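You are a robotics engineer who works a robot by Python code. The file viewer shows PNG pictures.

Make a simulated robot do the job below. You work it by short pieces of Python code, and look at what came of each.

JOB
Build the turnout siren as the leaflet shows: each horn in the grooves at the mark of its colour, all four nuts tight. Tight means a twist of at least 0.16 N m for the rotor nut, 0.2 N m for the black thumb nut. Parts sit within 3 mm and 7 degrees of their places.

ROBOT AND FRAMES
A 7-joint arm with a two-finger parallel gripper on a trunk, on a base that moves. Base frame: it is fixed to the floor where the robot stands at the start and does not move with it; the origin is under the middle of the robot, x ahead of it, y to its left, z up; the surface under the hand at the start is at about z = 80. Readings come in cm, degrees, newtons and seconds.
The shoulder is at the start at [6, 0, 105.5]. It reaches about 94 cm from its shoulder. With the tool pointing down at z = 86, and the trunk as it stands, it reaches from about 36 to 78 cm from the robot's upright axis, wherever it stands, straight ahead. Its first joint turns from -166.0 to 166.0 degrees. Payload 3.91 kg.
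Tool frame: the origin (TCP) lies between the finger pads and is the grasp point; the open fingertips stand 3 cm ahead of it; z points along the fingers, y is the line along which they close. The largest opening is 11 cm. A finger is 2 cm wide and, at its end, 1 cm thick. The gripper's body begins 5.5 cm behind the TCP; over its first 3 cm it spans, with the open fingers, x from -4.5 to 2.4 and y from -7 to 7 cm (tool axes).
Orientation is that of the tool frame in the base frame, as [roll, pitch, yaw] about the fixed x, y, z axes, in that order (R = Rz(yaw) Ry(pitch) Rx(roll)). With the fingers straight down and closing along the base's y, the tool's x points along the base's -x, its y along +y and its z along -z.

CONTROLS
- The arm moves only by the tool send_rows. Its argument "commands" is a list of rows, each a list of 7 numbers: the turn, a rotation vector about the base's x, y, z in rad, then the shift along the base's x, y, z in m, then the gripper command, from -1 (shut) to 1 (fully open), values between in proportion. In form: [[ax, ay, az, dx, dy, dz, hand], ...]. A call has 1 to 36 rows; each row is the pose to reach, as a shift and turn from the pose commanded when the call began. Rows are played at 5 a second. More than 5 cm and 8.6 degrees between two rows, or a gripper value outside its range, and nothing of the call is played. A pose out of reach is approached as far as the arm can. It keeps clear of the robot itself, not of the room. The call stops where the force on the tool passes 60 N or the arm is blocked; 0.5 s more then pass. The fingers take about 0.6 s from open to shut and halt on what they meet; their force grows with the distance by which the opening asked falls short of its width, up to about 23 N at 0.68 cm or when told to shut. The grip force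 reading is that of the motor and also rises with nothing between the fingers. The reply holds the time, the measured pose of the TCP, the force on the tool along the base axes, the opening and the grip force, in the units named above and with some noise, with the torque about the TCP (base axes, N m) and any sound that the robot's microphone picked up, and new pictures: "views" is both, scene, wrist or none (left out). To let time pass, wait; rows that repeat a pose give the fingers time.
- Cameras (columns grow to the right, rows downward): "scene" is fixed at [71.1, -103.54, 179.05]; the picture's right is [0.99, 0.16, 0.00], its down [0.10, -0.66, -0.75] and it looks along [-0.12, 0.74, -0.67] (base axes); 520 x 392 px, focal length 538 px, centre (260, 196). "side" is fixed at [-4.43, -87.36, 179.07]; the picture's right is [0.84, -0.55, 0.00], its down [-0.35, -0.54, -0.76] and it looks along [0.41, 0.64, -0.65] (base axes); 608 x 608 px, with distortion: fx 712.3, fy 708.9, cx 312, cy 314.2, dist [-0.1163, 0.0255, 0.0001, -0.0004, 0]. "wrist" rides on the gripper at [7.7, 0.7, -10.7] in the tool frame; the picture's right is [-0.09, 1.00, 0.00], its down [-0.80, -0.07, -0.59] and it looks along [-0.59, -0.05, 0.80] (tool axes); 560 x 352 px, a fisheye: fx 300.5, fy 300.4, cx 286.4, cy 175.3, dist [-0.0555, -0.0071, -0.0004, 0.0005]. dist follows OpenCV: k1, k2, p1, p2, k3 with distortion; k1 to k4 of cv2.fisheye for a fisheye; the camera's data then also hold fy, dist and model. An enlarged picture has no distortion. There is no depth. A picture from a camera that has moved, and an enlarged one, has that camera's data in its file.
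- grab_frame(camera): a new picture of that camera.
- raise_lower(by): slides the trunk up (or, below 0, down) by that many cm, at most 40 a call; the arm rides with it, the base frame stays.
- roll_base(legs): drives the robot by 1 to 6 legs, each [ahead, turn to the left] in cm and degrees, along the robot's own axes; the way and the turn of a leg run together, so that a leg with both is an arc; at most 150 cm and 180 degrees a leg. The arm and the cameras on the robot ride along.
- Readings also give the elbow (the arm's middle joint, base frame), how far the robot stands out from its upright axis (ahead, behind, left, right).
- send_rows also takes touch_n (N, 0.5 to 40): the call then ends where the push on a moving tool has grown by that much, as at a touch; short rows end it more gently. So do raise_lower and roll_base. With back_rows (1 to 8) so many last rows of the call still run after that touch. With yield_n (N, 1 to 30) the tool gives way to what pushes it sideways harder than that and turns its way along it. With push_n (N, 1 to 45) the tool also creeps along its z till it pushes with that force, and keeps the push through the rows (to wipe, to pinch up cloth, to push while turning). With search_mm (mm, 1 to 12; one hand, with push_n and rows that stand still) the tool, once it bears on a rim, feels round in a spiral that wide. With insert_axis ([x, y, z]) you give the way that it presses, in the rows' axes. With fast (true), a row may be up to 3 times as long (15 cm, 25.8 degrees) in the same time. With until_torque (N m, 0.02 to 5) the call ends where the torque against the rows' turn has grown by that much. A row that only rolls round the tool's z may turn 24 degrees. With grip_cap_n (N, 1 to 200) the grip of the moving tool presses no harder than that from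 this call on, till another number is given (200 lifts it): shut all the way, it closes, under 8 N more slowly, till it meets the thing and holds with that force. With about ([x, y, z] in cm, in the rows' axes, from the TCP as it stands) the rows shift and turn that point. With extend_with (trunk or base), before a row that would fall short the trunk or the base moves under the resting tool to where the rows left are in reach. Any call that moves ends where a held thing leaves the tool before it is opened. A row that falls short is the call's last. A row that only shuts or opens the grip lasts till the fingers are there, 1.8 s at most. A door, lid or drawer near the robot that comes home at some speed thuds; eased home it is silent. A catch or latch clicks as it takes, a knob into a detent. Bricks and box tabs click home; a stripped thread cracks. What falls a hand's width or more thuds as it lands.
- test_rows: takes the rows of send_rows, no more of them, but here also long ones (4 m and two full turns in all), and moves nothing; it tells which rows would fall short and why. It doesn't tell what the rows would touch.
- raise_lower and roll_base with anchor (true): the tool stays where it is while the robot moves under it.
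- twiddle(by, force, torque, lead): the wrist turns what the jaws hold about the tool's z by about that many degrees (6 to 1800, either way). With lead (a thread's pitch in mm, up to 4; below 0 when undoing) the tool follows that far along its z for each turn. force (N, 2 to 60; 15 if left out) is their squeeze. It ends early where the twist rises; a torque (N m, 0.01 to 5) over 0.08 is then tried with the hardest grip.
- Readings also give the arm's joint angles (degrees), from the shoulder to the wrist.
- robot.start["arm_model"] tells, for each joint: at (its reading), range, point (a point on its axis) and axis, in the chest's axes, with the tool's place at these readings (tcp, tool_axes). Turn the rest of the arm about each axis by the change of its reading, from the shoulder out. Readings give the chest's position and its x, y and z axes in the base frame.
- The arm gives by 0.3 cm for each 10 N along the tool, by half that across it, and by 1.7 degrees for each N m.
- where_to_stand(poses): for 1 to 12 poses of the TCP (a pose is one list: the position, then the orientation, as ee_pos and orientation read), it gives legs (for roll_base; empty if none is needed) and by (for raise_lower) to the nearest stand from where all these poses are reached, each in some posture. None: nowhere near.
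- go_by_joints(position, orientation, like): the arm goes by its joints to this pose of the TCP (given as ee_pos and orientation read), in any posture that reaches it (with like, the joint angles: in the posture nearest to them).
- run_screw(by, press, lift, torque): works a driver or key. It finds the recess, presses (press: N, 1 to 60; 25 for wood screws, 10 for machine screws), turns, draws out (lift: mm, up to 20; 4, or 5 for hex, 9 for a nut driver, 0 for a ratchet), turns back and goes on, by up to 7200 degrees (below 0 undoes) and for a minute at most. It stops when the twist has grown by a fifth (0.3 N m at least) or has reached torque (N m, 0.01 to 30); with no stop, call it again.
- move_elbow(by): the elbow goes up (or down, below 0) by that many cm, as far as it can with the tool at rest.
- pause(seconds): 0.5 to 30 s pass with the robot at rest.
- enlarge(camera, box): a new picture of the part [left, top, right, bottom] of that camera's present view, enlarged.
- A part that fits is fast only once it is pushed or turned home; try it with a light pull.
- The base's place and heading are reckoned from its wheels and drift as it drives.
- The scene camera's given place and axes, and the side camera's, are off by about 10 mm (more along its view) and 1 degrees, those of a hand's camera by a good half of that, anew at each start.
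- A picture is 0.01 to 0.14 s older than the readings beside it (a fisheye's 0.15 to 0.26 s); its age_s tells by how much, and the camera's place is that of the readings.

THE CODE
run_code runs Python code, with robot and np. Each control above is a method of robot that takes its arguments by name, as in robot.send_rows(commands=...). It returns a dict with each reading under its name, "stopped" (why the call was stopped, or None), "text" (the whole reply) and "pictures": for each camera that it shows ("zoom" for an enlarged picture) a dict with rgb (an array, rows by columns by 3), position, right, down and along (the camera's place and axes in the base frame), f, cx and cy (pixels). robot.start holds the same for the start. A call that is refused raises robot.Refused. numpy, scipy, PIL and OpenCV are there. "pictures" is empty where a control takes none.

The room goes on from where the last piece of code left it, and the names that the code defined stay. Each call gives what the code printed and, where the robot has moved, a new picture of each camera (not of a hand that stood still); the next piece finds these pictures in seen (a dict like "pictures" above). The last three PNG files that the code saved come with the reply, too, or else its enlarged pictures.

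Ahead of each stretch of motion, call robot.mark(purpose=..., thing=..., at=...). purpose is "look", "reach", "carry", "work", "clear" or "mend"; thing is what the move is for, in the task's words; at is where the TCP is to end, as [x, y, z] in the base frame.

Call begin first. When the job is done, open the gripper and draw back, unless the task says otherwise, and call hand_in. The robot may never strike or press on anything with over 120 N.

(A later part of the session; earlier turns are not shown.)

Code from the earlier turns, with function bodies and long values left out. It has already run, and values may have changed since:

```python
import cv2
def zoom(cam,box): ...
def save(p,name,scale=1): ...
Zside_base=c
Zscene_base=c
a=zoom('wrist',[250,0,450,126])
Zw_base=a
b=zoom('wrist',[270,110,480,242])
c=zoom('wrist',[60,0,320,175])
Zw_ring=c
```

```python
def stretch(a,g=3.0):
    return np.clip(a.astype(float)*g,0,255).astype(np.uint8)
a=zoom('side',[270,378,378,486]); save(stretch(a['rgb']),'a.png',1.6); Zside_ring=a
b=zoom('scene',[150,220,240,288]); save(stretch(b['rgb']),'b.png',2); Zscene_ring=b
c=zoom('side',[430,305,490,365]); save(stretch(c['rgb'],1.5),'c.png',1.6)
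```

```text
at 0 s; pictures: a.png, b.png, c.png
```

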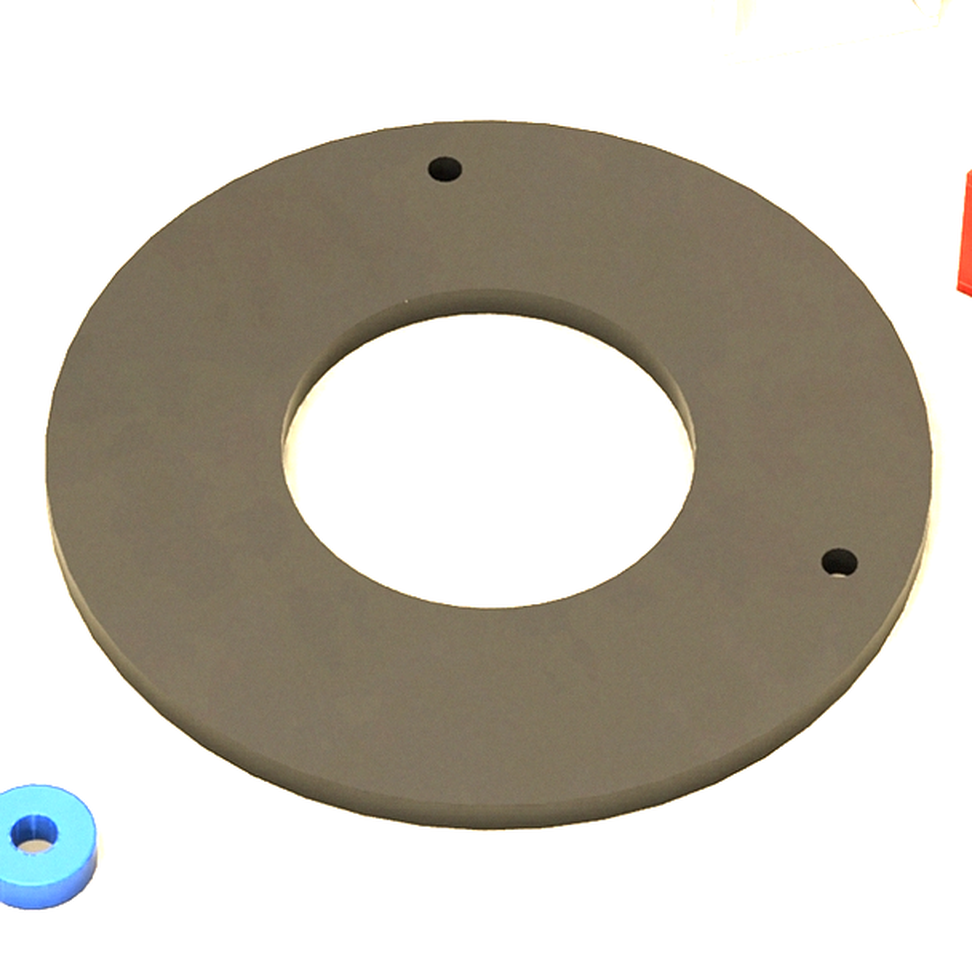

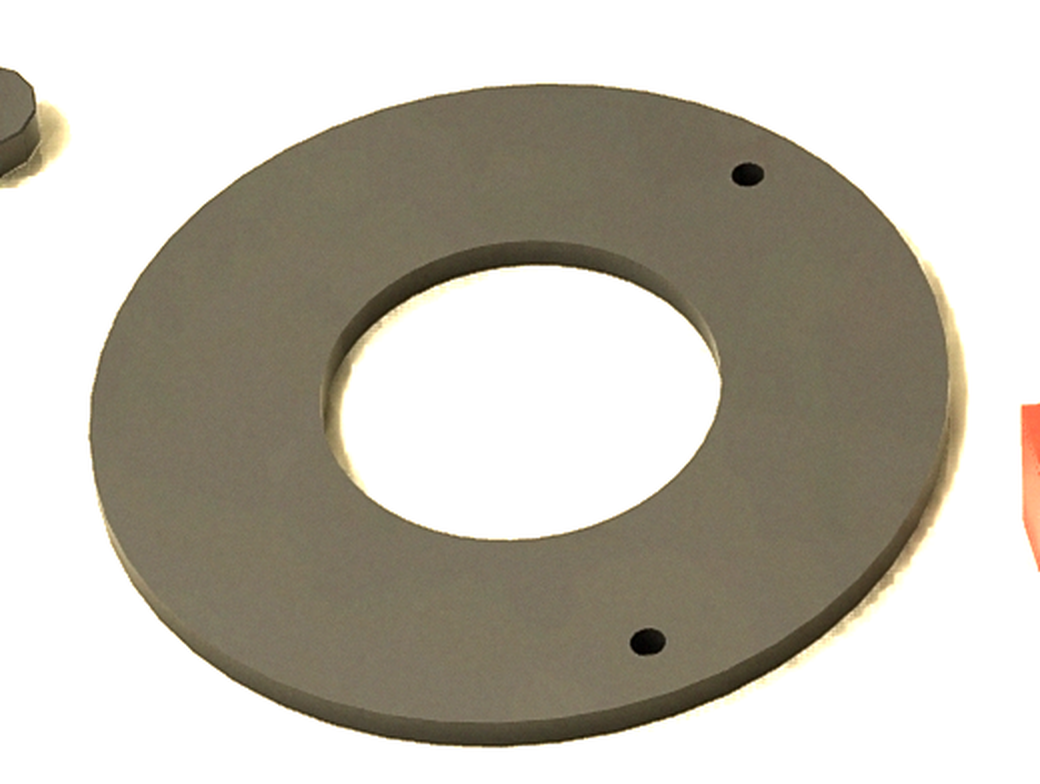

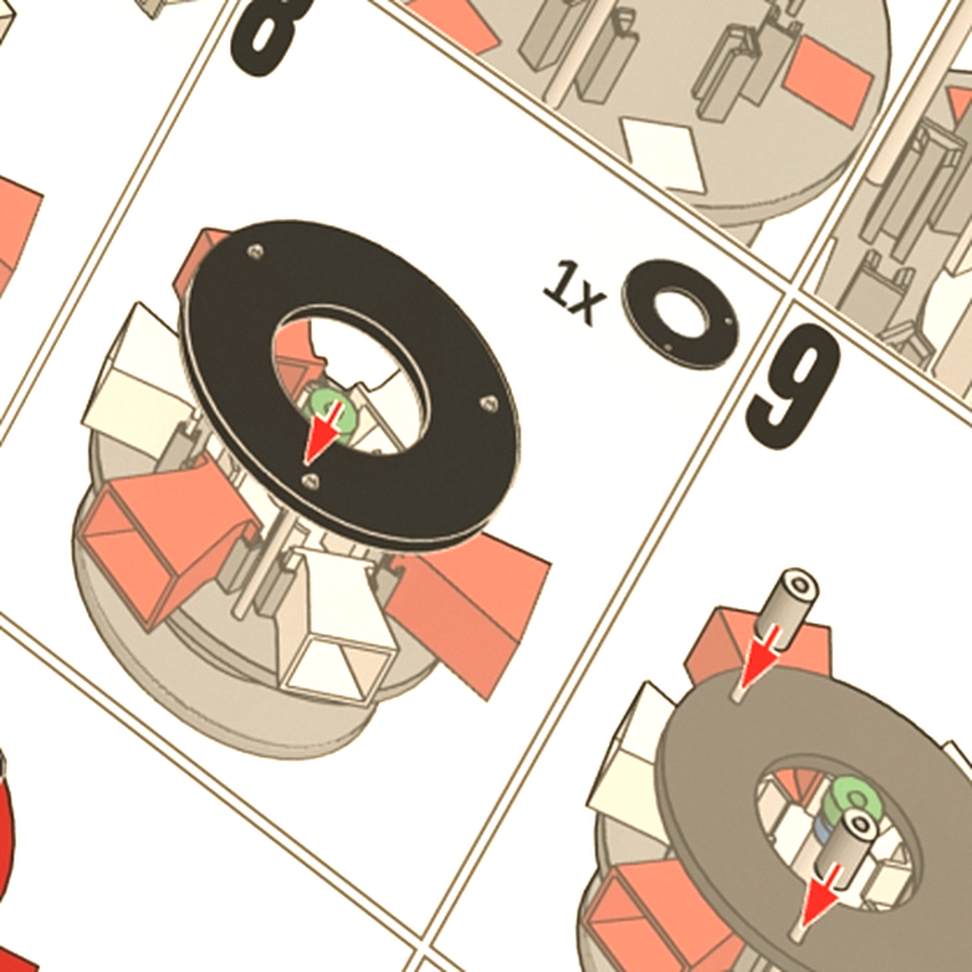

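```python
from scipy.spatial.transform import Rotation as Rot
from scipy.optimize import least_squares
np.set_printoptions(precision=3,suppress=True,linewidth=160)
def camR(p):
    M=np.array([p['right'],p['down'],p['along']],float).T
    U,_,Vt=np.linalg.svd(M); return U@Vt
def norm_uv(p,uv):
    uv=np.atleast_2d(np.array(uv,float))
    K=np.array([[p['f'],0,p['cx']],[0,p.get('fy',p['f']),p['cy']],[0,0,1]])
    m=p.get('model')
    if m=='fisheye': n=cv2.fisheye.undistortPoints(uv[:,None,:],K,np.array(p['dist'],float))[:,0]
    elif m=='radial': n=cv2.undistortPoints(uv[:,None,:],K,np.array(p['dist'],float))[:,0]
    else: n=(uv-[p['cx'],p['cy']])/p['f']
    return n
def ray(p,uv):
    n=norm_uv(p,uv)[0]; d=camR(p)@np.array([n[0],n[1],1]); return np.array(p['position'],float),d/np.linalg.norm(d)
def onz(p,uv,z):
    o,d=ray(p,uv); return o+d*(z-o[2])/d[2]
def tri(*obs):
    A=np.zeros((3,3));b=np.zeros(3);rs=[ray(p,uv) for p,uv in obs]
    for o,d in rs:
        M=np.eye(3)-np.outer(d,d);A+=M;b+=M@o
    X=np.linalg.solve(A,b)
    return X,[round(float(np.linalg.norm(np.cross(X-o,d))),2) for o,d in rs]
S0=robot.start['pictures']
sd=S0['side'];sc=S0['scene'];wr=S0['wrist']
def s(uv,k): return (np.array(uv,float)+0.5)/k-0.5
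print('spindle top',tri((Zside_base,s((463,340),1.6)),(Zscene_base,s((498,288),2)),(Zw_base,s((463,677),2))))
print('studA (near robot)',tri((Zside_base,s((259,426),1.6)),(Zscene_base,s((240,262),2)),(Zw_base,s((353,428),2))))
print('studB (left)',tri((Zside_base,s((318,78),1.6)),(Zscene_base,s((557,71),2)),(Zw_base,s((768,693),2))))
print('studC (far)',tri((Zside_base,s((784,244),1.6)),(Zscene_base,s((678,313),2)),(Zw_base,s((335,938),2))))
print('white mark',tri((Zside_base,s((450,757),1.6)),(Zscene_base,s((314,561),2)),(Zw_base,s((214,499),2))))
print('ring hole1',tri((Zside_ring,s((445,169),1.6)),(Zscene_ring,s((748,174),2)),(Zw_ring,s((787,704),2))))
print('ring hole2',tri((Zside_ring,s((839,562),1.6)),(Zscene_ring,s((647,641),2)),(Zw_ring,s((584,735),2))))
print('leaflet TL',tri((sd,(413,205)),(sc,(348,133))))
print('leaflet TR',tri((sd,(592,318)),(sc,(359,273))))
print('leaflet BR',tri((sd,(502,462)),(sc,(270,348))))
print('leaflet BL',onz(sd,(348,338),80))
print('foot',tri((sd,(569,413)),(sc,(362,357))))
for n,uv in dict(yellow=(377,315),sl1=(372,251),sl2=(374,272),sl3=(359,196),wall1=(369,140),wall2=(402,390),wall3=(166,130),edge=(83,388)).items():
    print(n,onz(sc,uv,80), onz(sc,uv,81), onz(sc,uv,83))
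```

```text
spindle top (array([42.032, 10.729, 92.959]), [0.74, 1.31, 1.67])
studA (near robot) (array([35.423,  7.571, 95.344]), [0.55, 1.64, 1.82])
studB (left) (array([42.258, 17.618, 96.256]), [0.85, 1.04, 1.56])
studC (far) (array([48.286,  6.848, 95.676]), [0.8, 1.2, 1.57])
white mark (array([37.788,  4.398, 86.74 ]), [0.61, 1.67, 1.89])
ring hole1 (array([ 46.545, -11.35 ,  81.105]), [0.58, 1.62, 1.87])
ring hole2 (array([ 47.369, -24.438,  80.93 ]), [0.48, 1.63, 1.88])
leaflet TL (array([ 75.033,  -0.444, 107.596]), [0.31, 0.31])
leaflet TR (array([ 78.471, -41.166, 106.865]), [0.28, 0.28])
leaflet BR (array([ 63.436, -42.418,  82.088]), [0.14, 0.14])
leaflet BL [60.888 -0.654 80.   ]
foot (array([ 82.22 , -41.034,  81.457]), [0.04, 0.04])
yellow [ 85.496 -28.969  80.   ] [ 85.351 -29.722  81.   ] [ 85.06  -31.227  83.   ]
sl1 [84.337 -9.822 80.   ] [ 84.203 -10.768  81.   ] [ 83.936 -12.66   83.   ]
sl2 [ 84.831 -16.576  80.   ] [ 84.693 -17.454  81.   ] [ 84.415 -19.21   83.   ]
sl3 [80.719 10.33  80.   ] [80.622  9.18  81.   ] [80.428  6.881 83.   ]
wall1 [83.248 37.348 80.   ] [83.125 35.926 81.   ] [82.88  33.081 83.   ]
wall2 [ 90.296 -46.194  80.   ] [ 90.102 -46.773  81.   ] [ 89.714 -47.931  83.   ]
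wall3 [19.018 32.664 80.   ] [19.544 31.289 81.   ] [20.595 28.539 83.   ]
edge [ 28.128 -55.632  80.   ] [ 28.562 -56.116  81.   ] [ 29.43  -57.083  83.   ]
at 0 s; pictures: none, as the robot has not moved
```

```python
a=zoom('side',[130,40,330,240]); save(a,'a.png',1.6); Zside_hand=a
b=zoom('scene',[120,0,260,105]); save(b,'b.png',2); Zscene_hand=b
c=zoom('scene',[0,90,200,392]); save(c,'c.png',2); Zscene_rob=c
```

```text
at 0 s; pictures: a.png, b.png, c.png
```

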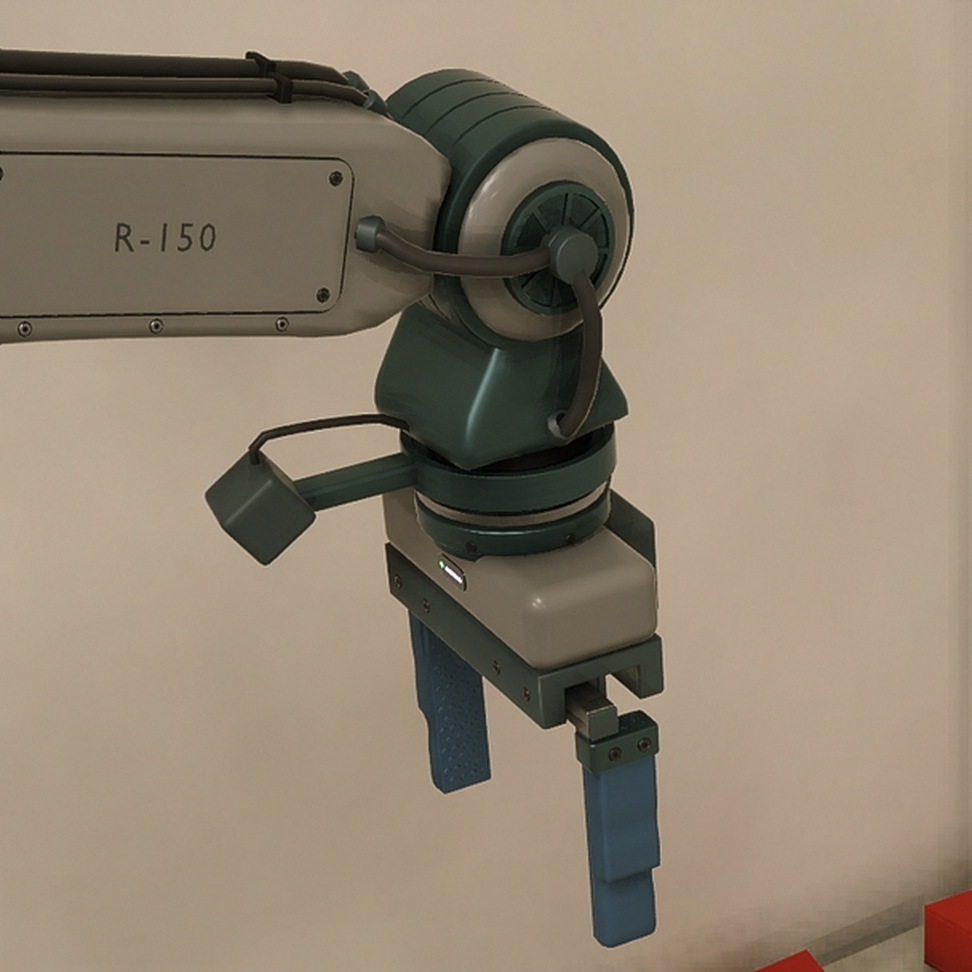

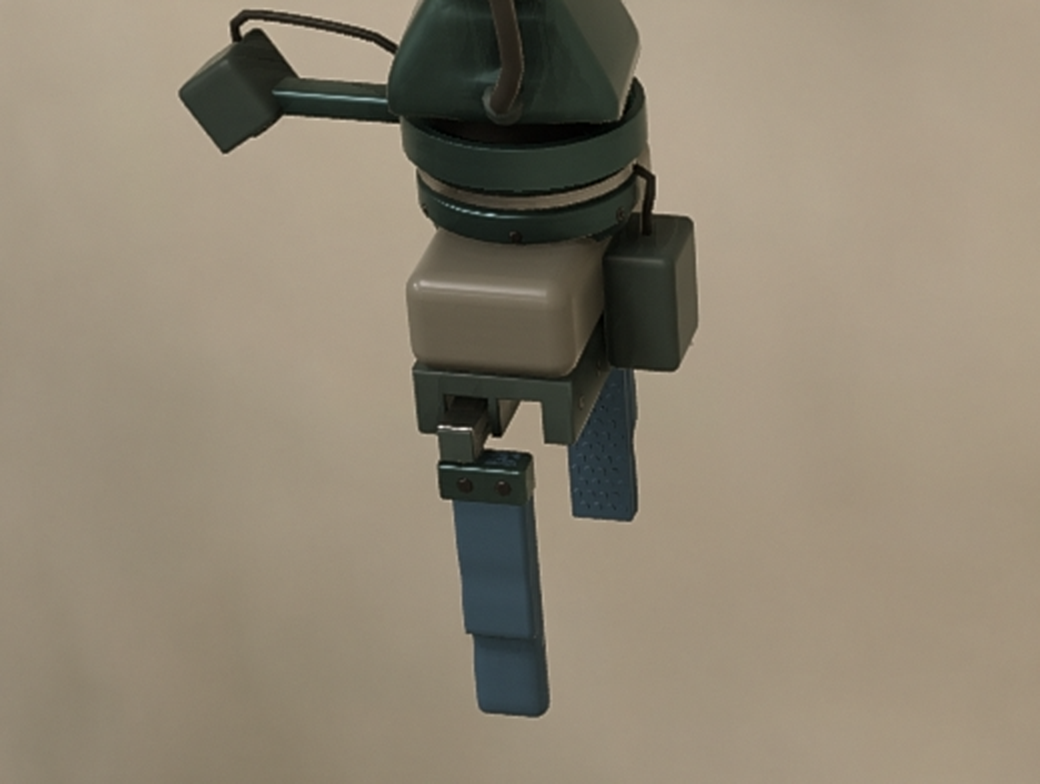

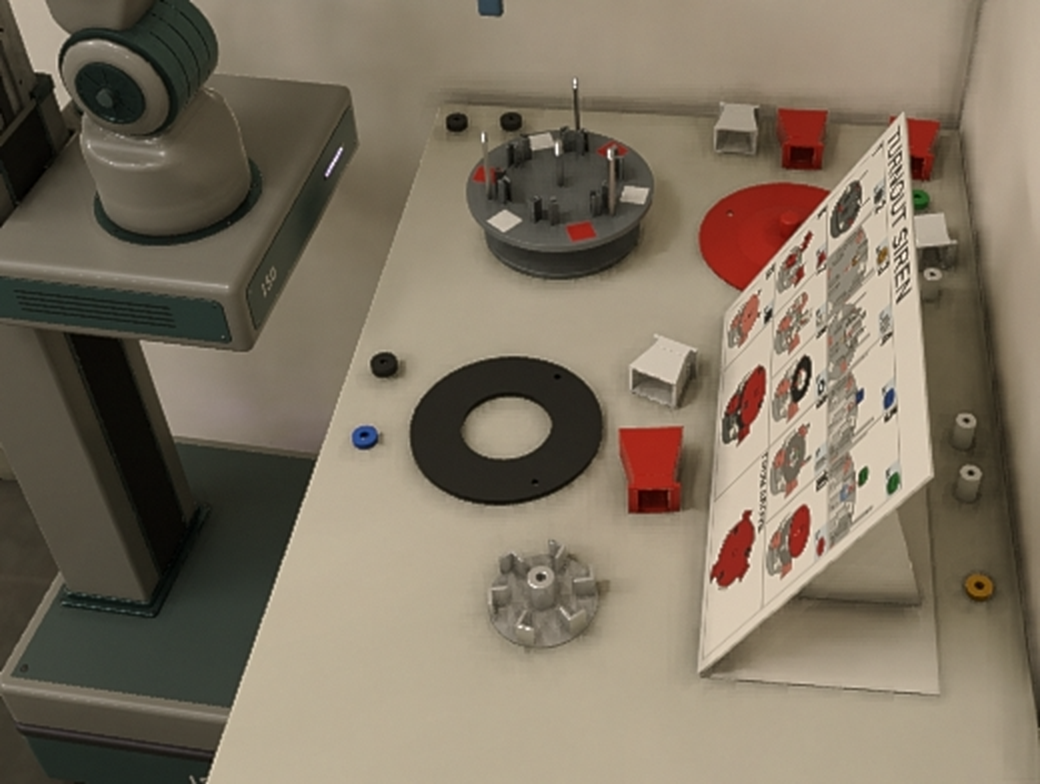

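```python
a=zoom('side',[470,290,608,540]); save(a,'a.png',1.6); Zside_stand=a
b=zoom('scene',[255,255,435,392]); save(b,'b.png',2); Zscene_stand=b
c=zoom('side',[0,300,308,608]); save(c,'c.png',1.6); Zside_rob=c
```

```text
at 0 s; pictures: a.png, b.png, c.png
```

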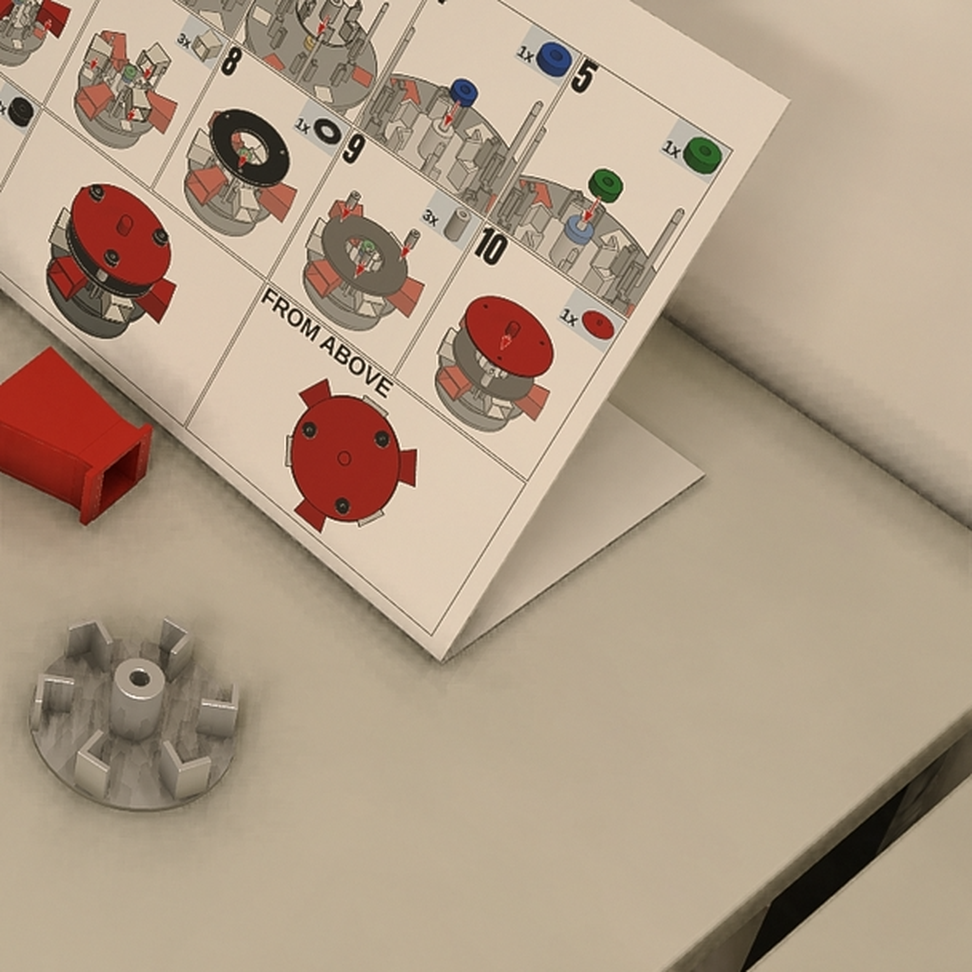

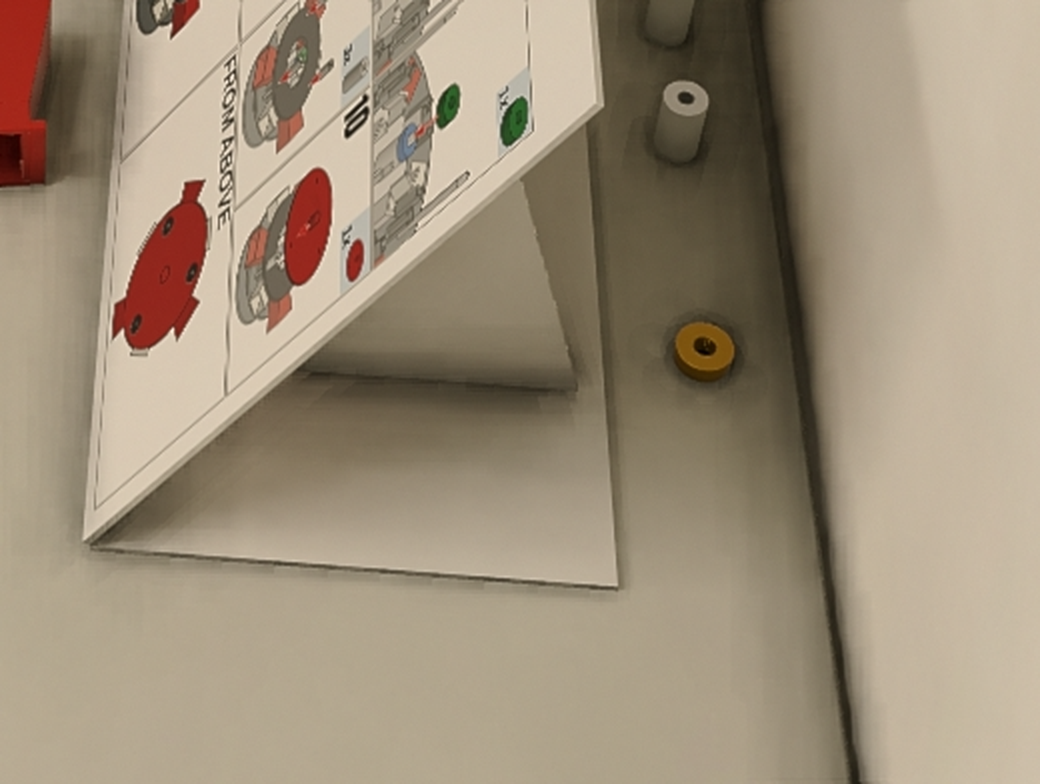

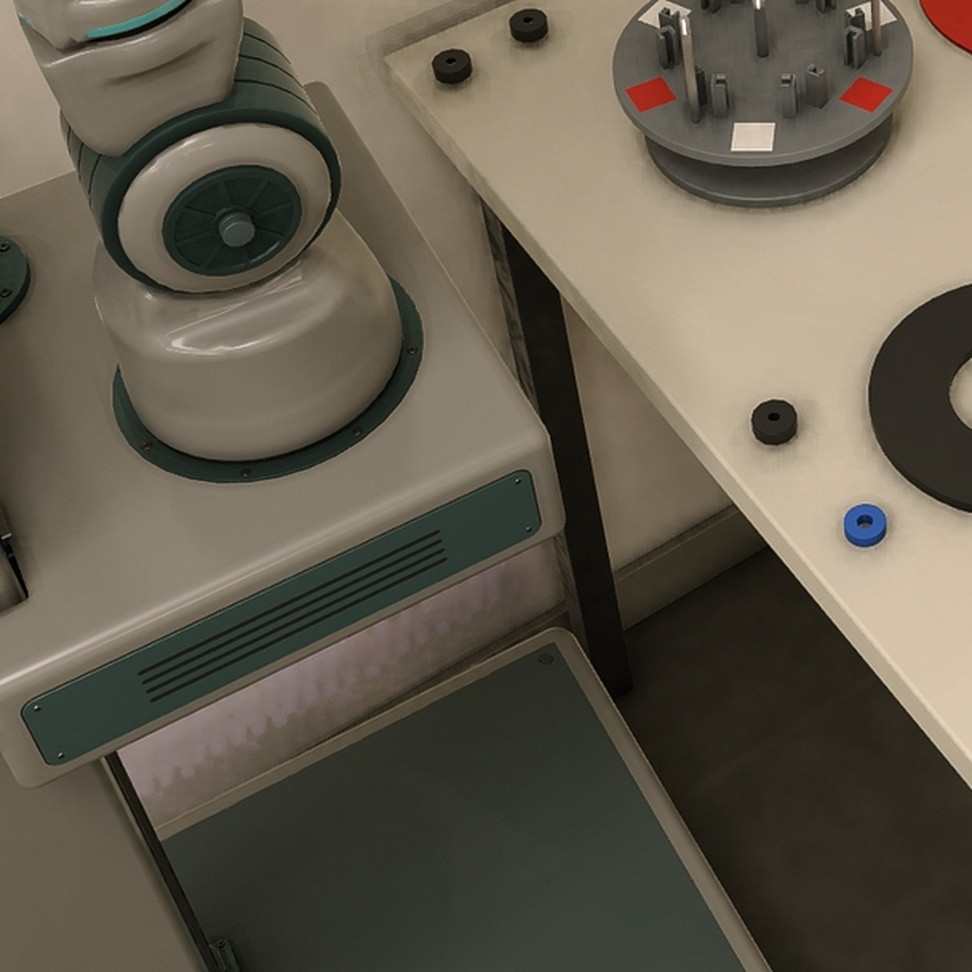

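```python
Zw_fl=zoom('wrist',[150,125,230,205]); Zw_fr=zoom('wrist',[375,110,455,190])
save(np.hstack([stretch(Zw_fl['rgb'],1.8),stretch(Zw_fr['rgb'],1.8)]),'a.png',1.3)
Zside_f=zoom('side',[190,145,292,247]); save(stretch(Zside_f['rgb'],1.5),'b.png',1.6)
Zscene_f=zoom('scene',[150,38,237,104]); save(stretch(Zscene_f['rgb'],1.5),'c.png',2)
print(Zw_fl['rgb'].shape,Zw_fl['f'])
```

```text
(560, 560, 3) 1803.0
at 0 s; pictures: a.png, b.png, c.png
```

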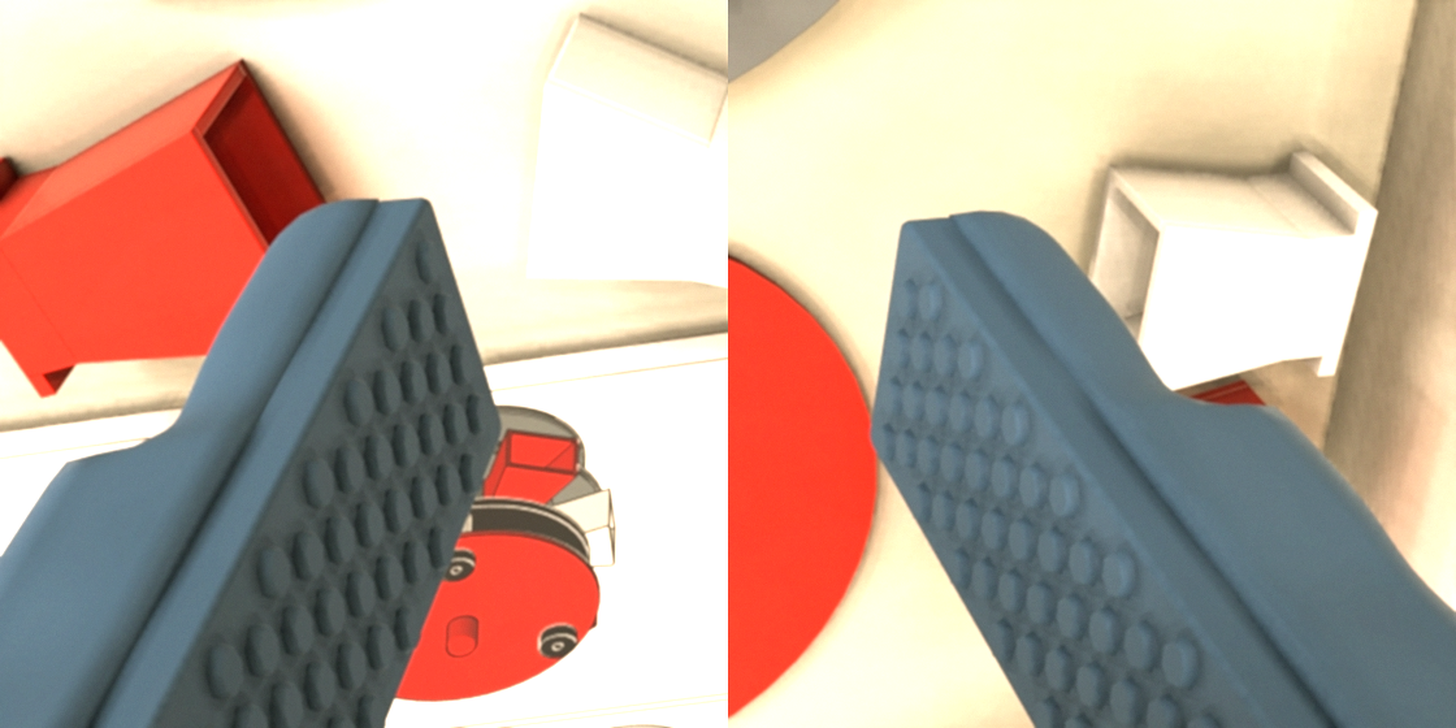

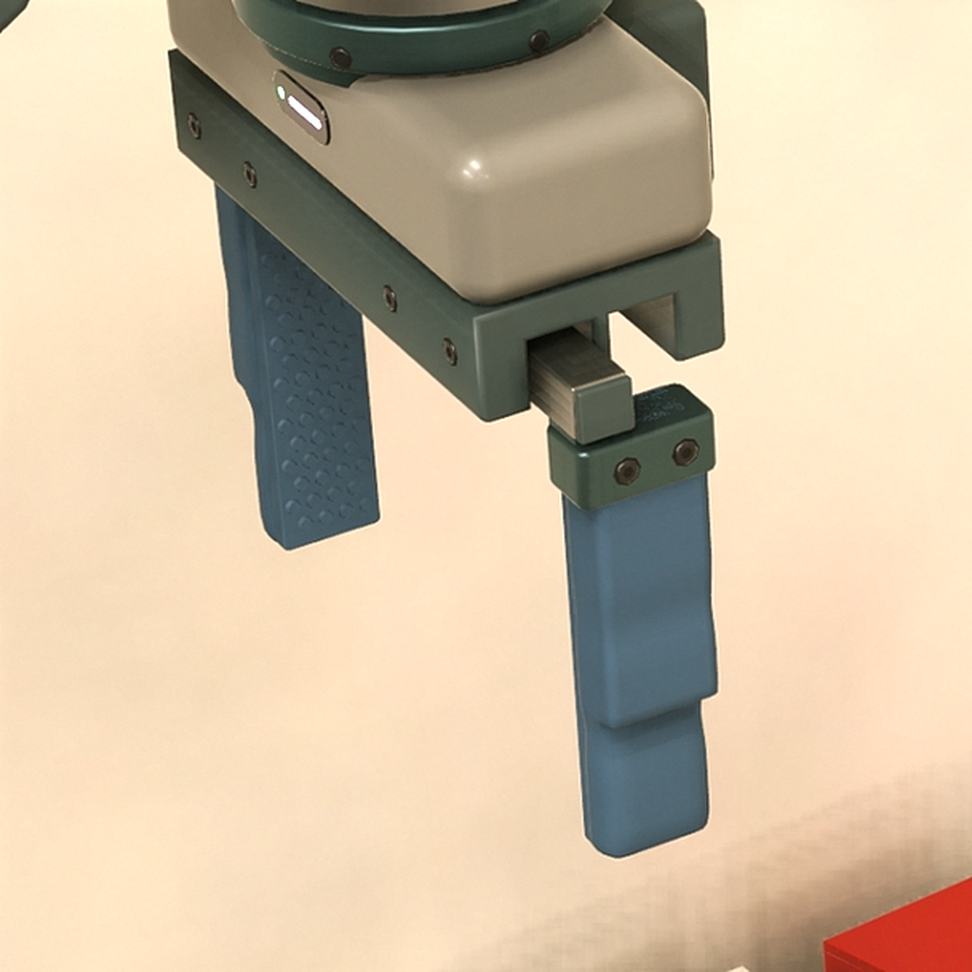

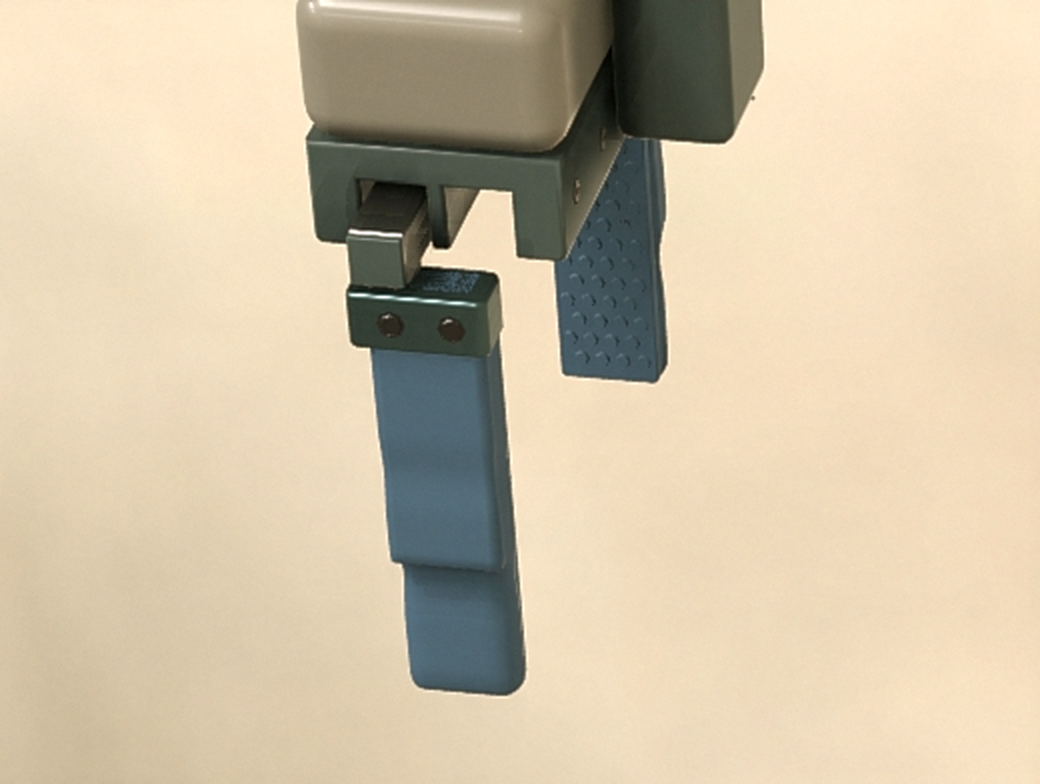

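```python
CAL={'scene':np.zeros(6),'side':np.zeros(6),'wrist':np.zeros(6)}
def camname(p):
    pos=np.array(p['position'])
    if np.linalg.norm(pos-sc['position'])<0.1: return 'scene'
    if np.linalg.norm(pos-sd['position'])<0.1: return 'side'
    return 'wrist'
def pose(p,cal=None):
    cal=cal or CAL
    if '_R' not in p: p['_R']=camR(p); p['_n']=camname(p)
    c=cal[p['_n']]; R=p['_R']
    o=np.array(p['position'],float)+R@c[3:]; R=R@Rot.from_rotvec(c[:3]).as_matrix()
    if '_T' in p:
        o=p['_T'][:3,:3]@o+p['_T'][:3,3]; R=p['_T'][:3,:3]@R
    return o,R
def ray(p,uv,cal=None):
    n=norm_uv(p,uv)[0]; o,R=pose(p,cal); d=R@np.array([n[0],n[1],1]); return o,d/np.linalg.norm(d)
def proj(p,X,cal=None):
    o,R=pose(p,cal); Y=(np.atleast_2d(X)-o)@R
    K=np.array([[p['f'],0,p['cx']],[0,p.get('fy',p['f']),p['cy']],[0,0,1]]); m=p.get('model')
    if m=='fisheye':
        r=np.hypot(Y[:,0],Y[:,1]); th=np.arctan2(r,Y[:,2]); k=p['dist']
        td=th*(1+k[0]*th**2+k[1]*th**4+k[2]*th**6+k[3]*th**8); n=Y[:,:2]*(td/np.maximum(r,1e-9))[:,None]
        return n*[K[0,0],K[1,1]]+[p['cx'],p['cy']]
    if m=='radial':
        return cv2.projectPoints(Y,np.zeros(3),np.zeros(3),K,np.array(p['dist'],float))[0][:,0]
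    return Y[:,:2]/Y[:,2:]*p['f']+[p['cx'],p['cy']]
def Rof(o): return Rot.from_euler('xyz',o,degrees=True).as_matrix()
R0=Rof(robot.start['orientation']); P0=np.array(robot.start['ee_pos'])
def markpts(b):
    cx,cy,z,phi,ri,ro,hw=b[:7]; out=[]
    for k in range(6):
        a=np.radians(phi+60*k); u=np.array([np.cos(a),np.sin(a),0]); v=np.array([-np.sin(a),np.cos(a),0])
        for r,w in((ri,-hw),(ri,hw),(ro,hw),(ro,-hw)): out.append(np.array([cx,cy,z])+r*u+w*v)
    return np.array(out)
B=np.array([42,10.7,86.7,-4,6.5,8.7,1.1])
raw={'side':(Zside_base,1.6,[(399,719),(511,719),(504,796),(389,796),(196,591),(238,652),(138,690),(94,627),(748,591),(839,627),(783,690),(689,652),(196,374),(279,408),(132,431),(455,284),(560,284),(554,348),(849,428)],(450,757)),
'scene':(Zscene_base,2,[(316,523),(374,559),(313,599),(254,562),(525,579),(610,565),(629,615),(543,632),(728,442),(810,452),(795,503),(711,493),(685,290),(740,320),(630,322),(471,261),(226,375),(204,424)],(314,561)),
'wrist':(Zw_base,2,[(414,277),(507,273),(497,382),(408,386),(196,434),(272,481),(230,564),(155,519),(233,713),(270,777),(207,816),(167,755),(455,834),(449,904),(376,906),(627,698),(684,735),(636,800),(579,765),(706,411),(733,495),(650,546)],(214,499))}
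OBS=[]  # (picture, uv, key, sigma px)
M=markpts(B)
for n,(p,k,pts,c) in raw.items():
    off=M[16:20].mean(0)-onz(p,s(c,k),86.7)
    for uv in pts:
        X=onz(p,s(uv,k),86.7)+off; d=np.linalg.norm(M-X,axis=1); i=int(d.argmin())
        OBS.append((p,s(uv,k),('mark',i),0.7))
    print(n,[o[2][1] for o in OBS if o[0] is p])
def T0(x): return P0+R0@np.array(x,float)
OBS+=[(Zw_fl,s((429,198),1.3),('fix',T0((1,-5.505,3))),6),(Zw_fl,s((501,428),1.3),('fix',T0((-1,-5.505,3))),6),
(Zw_fr,s((174,221),1.3),('fix',T0((1,5.505,3))),6),(Zw_fr,s((142,440),1.3),('fix',T0((-1,5.505,3))),6),
(Zside_f,s((286,551),1.6),('fix',T0((1,5.505,3))),2.5),(Zside_f,s((382,521),1.6),('fix',T0((-1,5.505,3))),2.5),
(Zscene_f,s((563,376),2),('fix',T0((1,5.505,3))),2),(Zscene_f,s((658,384),2),('fix',T0((-1,5.505,3))),2)]
def addpt(name,*obs,sig=1.0):
    for p,uv in obs: OBS.append((p,np.array(uv,float),('pt',name),sig))
addpt('h1',(Zside_ring,s((445,169),1.6)),(Zscene_ring,s((748,174),2)),(Zw_ring,s((787,704),2)))
addpt('h2',(Zside_ring,s((839,562),1.6)),(Zscene_ring,s((647,641),2)),(Zw_ring,s((584,735),2)))
addpt('blue',(Zside_rob,s((865,521),1.6)),(Zscene_rob,s((365,434),2)),(Zw_ring,s((507,404),2)))
addpt('nut1',(Zside_rob,s((773,416),1.6)),(Zscene_rob,s((383,360),2)),(Zw_ring,s((670,362),2)))
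addpt('nut2',(Zside_rob,s((528,19),1.6)),(Zscene_base,s((335,209),2)),(Zw_base,s((1001,190),2)))
addpt('nut3',(Zside_rob,s((450,61),1.6)),(Zscene_base,s((148,212),2)))
addpt('rotor',(Zside_stand,s((140,678),1.6)),(Zscene_rob,s((541,576),2)),(Zw_ring,s((406,816),2)))
addpt('LTR',(Zside_stand,s((790,100),1.6)),(Zscene_stand,s((600,102),2)),sig=2)
addpt('LBR',(Zside_stand,s((441,659),1.6)),(Zscene_stand,s((84,540),2)),(Zw_ring,s((461,968),2)),sig=2)
addpt('foot',(Zside_stand,s((705,475),1.6)),(Zscene_stand,s((618,586),2)),sig=1.5)
addpt('LTL',(sd,(413,205)),(sc,(347,133)))
addpt('spindle',(Zside_base,s((463,341),1.6)),(Zscene_base,s((498,289),2)),(Zw_base,s((465,679),2)),sig=2)
addpt('stA',(Zside_base,s((259,426),1.6)),(Zscene_base,s((240,262),2)),(Zw_base,s((354,429),2)),sig=2)
addpt('stB',(Zside_base,s((318,78),1.6)),(Zscene_base,s((557,71),2)),(Zw_base,s((769,694),2)),sig=2)
addpt('stC',(Zside_base,s((784,244),1.6)),(Zscene_base,s((678,313),2)),(Zw_base,s((335,939),2)),sig=2)
addpt('scr1',(Zside_f,s((450,351),1.6)),(wr,(140,264)),sig=1.5)
addpt('scr2',(Zside_f,s((389,299),1.6)),(wr,(206,266)),sig=1.5)
addpt('scr3',(Zside_f,s((250,175),1.6)),(wr,(397,253)),sig=1.5)
addpt('scr4',(Zside_f,s((194,126),1.6)),(wr,(463,242)),sig=1.5)
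addpt('fs1',(Zside_f,s((627,471),1.6)),(Zscene_f,s((390,324),2)))
addpt('fs2',(Zside_f,s((686,452),1.6)),(Zscene_f,s((451,329),2)))
PT={}
def BA(verbose=True):
    global B
    names=sorted({o[2][1] for o in OBS if o[2][0]=='pt'})
    for n in names:
        if n not in PT: PT[n]=tri(*[(o[0],o[1]) for o in OBS if o[2][0]=='pt' and o[2][1]==n])[0]
    x0=np.concatenate([CAL['scene'],CAL['side'],CAL['wrist'],B]+[PT[n] for n in names])
    def unpack(x):
        return {'scene':x[:6],'side':x[6:12],'wrist':x[12:18]},x[18:25],{n:x[25+3*i:28+3*i] for i,n in enumerate(names)}
    def res(x):
        cal,b,pt=unpack(x); M=markpts(b); r=[]
        for p,uv,key,sg in OBS:
            X=M[key[1]] if key[0]=='mark' else key[1] if key[0]=='fix' else pt[key[1]]
            r.append((proj(p,X,cal)[0]-uv)/sg)
        for c,k in(('scene',1),('side',1),('wrist',0.55)):
            r.append(cal[c][:3]/np.radians(0.8*k)); r.append(cal[c][3:]/(np.array([0.8,0.8,1.5])*k))
        t=lambda n:R0.T@(pt[n]-P0)
        r.append(np.array([t('scr1')[1]+t('scr4')[1],t('scr2')[1]+t('scr3')[1],t('scr1')[0]-t('scr4')[0],t('scr1')[2]-t('scr4')[2],t('fs1')[0]+t('fs2')[0],t('fs1')[2]-t('fs2')[2],t('fs1')[1]-t('fs2')[1]])/0.03)
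        r.append(np.array([pt['stA'][2]-pt['stB'][2],pt['stA'][2]-pt['stC'][2],pt['h1'][2]-pt['h2'][2],pt['nut1'][2]-pt['nut2'][2],pt['nut1'][2]-pt['nut3'][2]])/0.03)
        return np.concatenate(r)
    o=least_squares(res,x0,loss='soft_l1',x_scale='jac'); cal,B,pt=unpack(o.x); CAL.update(cal); PT.update(pt)
    cov=np.linalg.inv(o.jac.T@o.jac); sg=np.sqrt(np.diag(cov))
    if verbose:
        print('rms',np.sqrt(np.mean(o.fun**2)))
        for i,ob in enumerate(OBS):
            if np.abs(o.fun[2*i:2*i+2]).max()>2: print(' big',ob[2],ob[0]['_n'],o.fun[2*i:2*i+2])
        for i,c in enumerate(CAL): print(c,np.degrees(CAL[c][:3]),CAL[c][3:],np.degrees(sg[6*i:6*i+3]),sg[6*i+3:6*i+6])
        print('B',B,sg[18:25])
        for i,n in enumerate(names): print(n,PT[n],sg[25+3*i:28+3*i])
BA()
```

```text
side [16, 17, 18, 19, 12, 13, 14, 15, 21, 22, 23, 20, 11, 8, 10, 6, 7, 4, 3]
scene [16, 17, 18, 19, 20, 21, 22, 23, 1, 2, 3, 0, 6, 7, 5, 11, 15, 14]
wrist [14, 15, 12, 13, 19, 16, 17, 18, 20, 21, 22, 23, 1, 2, 3, 5, 6, 7, 4, 10, 11, 8]
rms 0.6273811717341978
 big ('mark', 6) side [ 2.46  -0.077]
 big ('mark', 3) side [0.752 2.858]
 big ('mark', 21) scene [-2.923 -1.523]
 big ('mark', 23) scene [2.398 0.335]
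scene [ 0.005  0.794 -0.029] [0.159 0.122 1.853] [0.086 0.127 0.145] [0.289 0.269 0.913]
side [ 0.106 -0.149  0.022] [ 0.465 -0.457  0.979] [0.08  0.144 0.127] [0.335 0.204 0.826]
wrist [ 0.78  -0.014  0.193] [-0.535 -0.372 -0.521] [0.118 0.137 0.145] [0.038 0.048 0.082]
B [42.807 11.542 86.32  -3.063  6.761  9.315  1.272] [0.066 0.098 0.257 0.168 0.05  0.067 0.011]
LBR [ 64.699 -40.997  80.746] [0.259 0.358 0.379]
LTL [ 76.507   1.17  106.592] [0.362 0.417 0.344]
LTR [ 79.713 -39.889 106.285] [0.334 0.38  0.243]
blue [ 31.056 -21.056  80.977] [0.128 0.203 0.321]
foot [ 83.747 -39.668  80.255] [0.384 0.373 0.404]
fs1 [ 40.441  -3.114 122.826] [0.022 0.133 0.078]
fs2 [ 41.544  -3.112 122.825] [0.022 0.133 0.079]
h1 [ 47.04  -11.066  80.936] [0.101 0.141 0.305]
h2 [ 47.759 -24.119  80.937] [0.121 0.217 0.305]
nut1 [ 30.17  -12.173  81.657] [0.12  0.153 0.313]
nut2 [32.973 28.836 81.662] [0.103 0.241 0.313]
nut3 [26.632 27.702 81.654] [0.138 0.258 0.314]
rotor [ 51.003 -35.852  83.581] [0.168 0.299 0.313]
scr1 [ 38.681  -0.57  124.367] [0.054 0.05  0.06 ]
scr2 [ 38.677   1.514 124.342] [0.059 0.04  0.064]
scr3 [ 38.662   6.481 124.36 ] [0.072 0.044 0.076]
scr4 [ 38.666   8.563 124.354] [0.056 0.052 0.063]
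spindle [42.804 11.489 92.03 ] [0.089 0.144 0.246]
stA [36.075  8.061 94.867] [0.072 0.105 0.204]
stB [43.159 18.926 94.867] [0.095 0.163 0.205]
stC [49.119  7.397 94.867] [0.108 0.111 0.204]
at 0 s; pictures: none, as the robot has not moved
```

```python
Zl=zoom('scene',[330,235,420,330]); 
def P(p,uv,k,z): return onz(p,s(uv,k),z)
print('yellow',P(Zscene_stand,(705,346),2,81))
print('sleeve2 top',P(Zscene_stand,(686,98),2,83),P(Zscene_stand,(686,98),2,83.5),'bottom front',P(Zscene_stand,(678,163),2,80))
for uv in [(750,10),(790,330),(822,560),(850,775)]: print('table edge',P(Zscene_stand,uv,2,80))
for uv in [(764,10),(803,330),(832,560),(858,775)]: print('wall foot',P(Zscene_stand,uv,2,80))
for uv in [(664,314),(970,533)]: print('edge side',P(Zside_stand,uv,1.6,80))
for uv in [(662,970),(970,712)]: print('right edge',P(Zside_stand,uv,1.6,80))
print('gusset',P(Zscene_stand,(578,390),2,80.2),P(Zscene_stand,(300,372),2,80.2))
for uv in [(386,58),(970,790)]: print('front edge',P(Zside_rob,uv,1.6,80))
print('corner',P(Zscene_rob,(958,130),2,80),P(Zscene_rob,(441,106),2,80))
print('chest FR top',tri((Zside_rob,s((545,440),1.6)),(Zscene_rob,s((240,295),2))))
print('chest FR bot',tri((Zside_rob,s((562,530),1.6)),(Zscene_rob,s((248,350),2))))
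print('chest FL top',tri((Zside_rob,s((322,83),1.6)),(Zscene_rob,s((348,87),2))))
print('j2 cap',tri((Zside_rob,s((237,230),1.6)),(Zscene_rob,s((104,99),2))))
print('cam corner',tri((Zside_hand,s((205,495),1.6)),(Zscene_hand,s((179,93),2))))
print('box',tri((Zside_f,s((724,345),1.6)),(Zscene_f,s((563,260),2))))
for uv in [(575,258),(632,205),(430,300),(450,70),(628,415),(378,400)]:
    o,d=ray(Zside_hand,s(uv,1.6)); print(uv,[o+d*(y-o[1])/d[1] for y in (-2,0,4)])
save(Zl,'a.png',2)
```

```text
yellow [ 86.846 -29.301  81.   ]
sleeve2 top [ 85.935 -18.832  83.   ] [ 85.857 -19.273  83.5  ] bottom front [ 86.054 -19.693  80.   ]
table edge [ 89.142 -10.863  80.   ]
table edge [ 90.257 -27.293  80.   ]
table edge [ 91.053 -37.301  80.   ]
table edge [ 91.647 -45.587  80.   ]
wall foot [ 89.73  -10.771  80.   ]
wall foot [ 90.752 -27.216  80.   ]
wall foot [ 91.41  -37.246  80.   ]
wall foot [ 91.917 -45.546  80.   ]
edge side [ 90.77  -30.825  80.   ]
edge side [ 91.701 -48.964  80.   ]
right edge [ 61.56  -57.052  80.   ]
right edge [ 82.986 -55.649  80.   ]
gusset [ 82.209 -31.457  80.2  ] [ 71.783 -32.258  80.2  ]
front edge [23.428 32.403 80.   ]
front edge [ 27.39  -37.595  80.   ]
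corner [85.347 37.347 80.   ] [23.305 32.299 80.   ]
chest FR top (array([ 16.896, -11.842,  87.998]), [0.0, 0.0])
chest FR bot (array([ 16.594, -12.58 ,  81.283]), [0.06, 0.06])
chest FL top (array([16.668, 21.269, 89.278]), [0.1, 0.1])
j2 cap (array([  5.852,  -6.788, 105.713]), [0.05, 0.05])
cam corner (array([ 30.795,   4.638, 130.806]), [0.49, 0.49])
box (array([ 43.231,  -1.502, 123.485]), [0.01, 0.01])
(575, 258) [array([ 40.701,  -2.   , 138.989]), array([ 41.743,  -0.   , 138.049]), array([ 43.828,   4.   , 136.171])]
(632, 205) [array([ 42.7  ,  -2.   , 140.145]), array([ 43.79 ,   0.   , 139.233]), array([ 45.969,   4.   , 137.409])]
(430, 300) [array([ 35.907,  -2.   , 138.834]), array([ 36.837,   0.   , 137.891]), array([ 38.696,   4.   , 136.006])]
(450, 70) [array([ 37.167,  -2.   , 145.203]), array([ 38.126,   0.   , 144.41 ]), array([ 40.044,   4.   , 142.825])]
(628, 415) [array([ 42.185,  -2.   , 133.671]), array([ 43.263,   0.   , 132.606]), array([ 45.418,   4.   , 130.477])]
(378, 400) [array([ 33.954,  -2.   , 136.258]), array([ 34.837,   0.   , 135.254]), array([ 36.604,   4.   , 133.247])]
at 0 s; pictures: a.png
```

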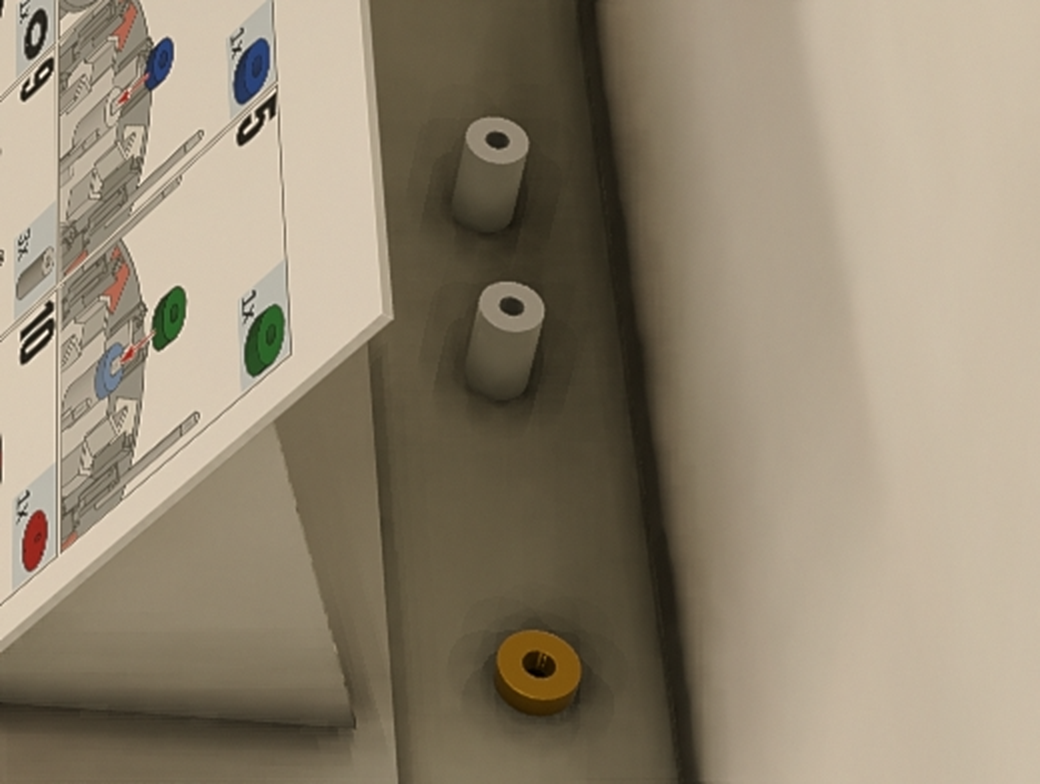

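```python
Zs1=zoom('side',[430,40,608,200]); save(Zs1,'a.png',1.6)
Zs2=zoom('scene',[340,20,520,170]); save(Zs2,'b.png',2)
```

```text
at 0 s; pictures: a.png, b.png
```

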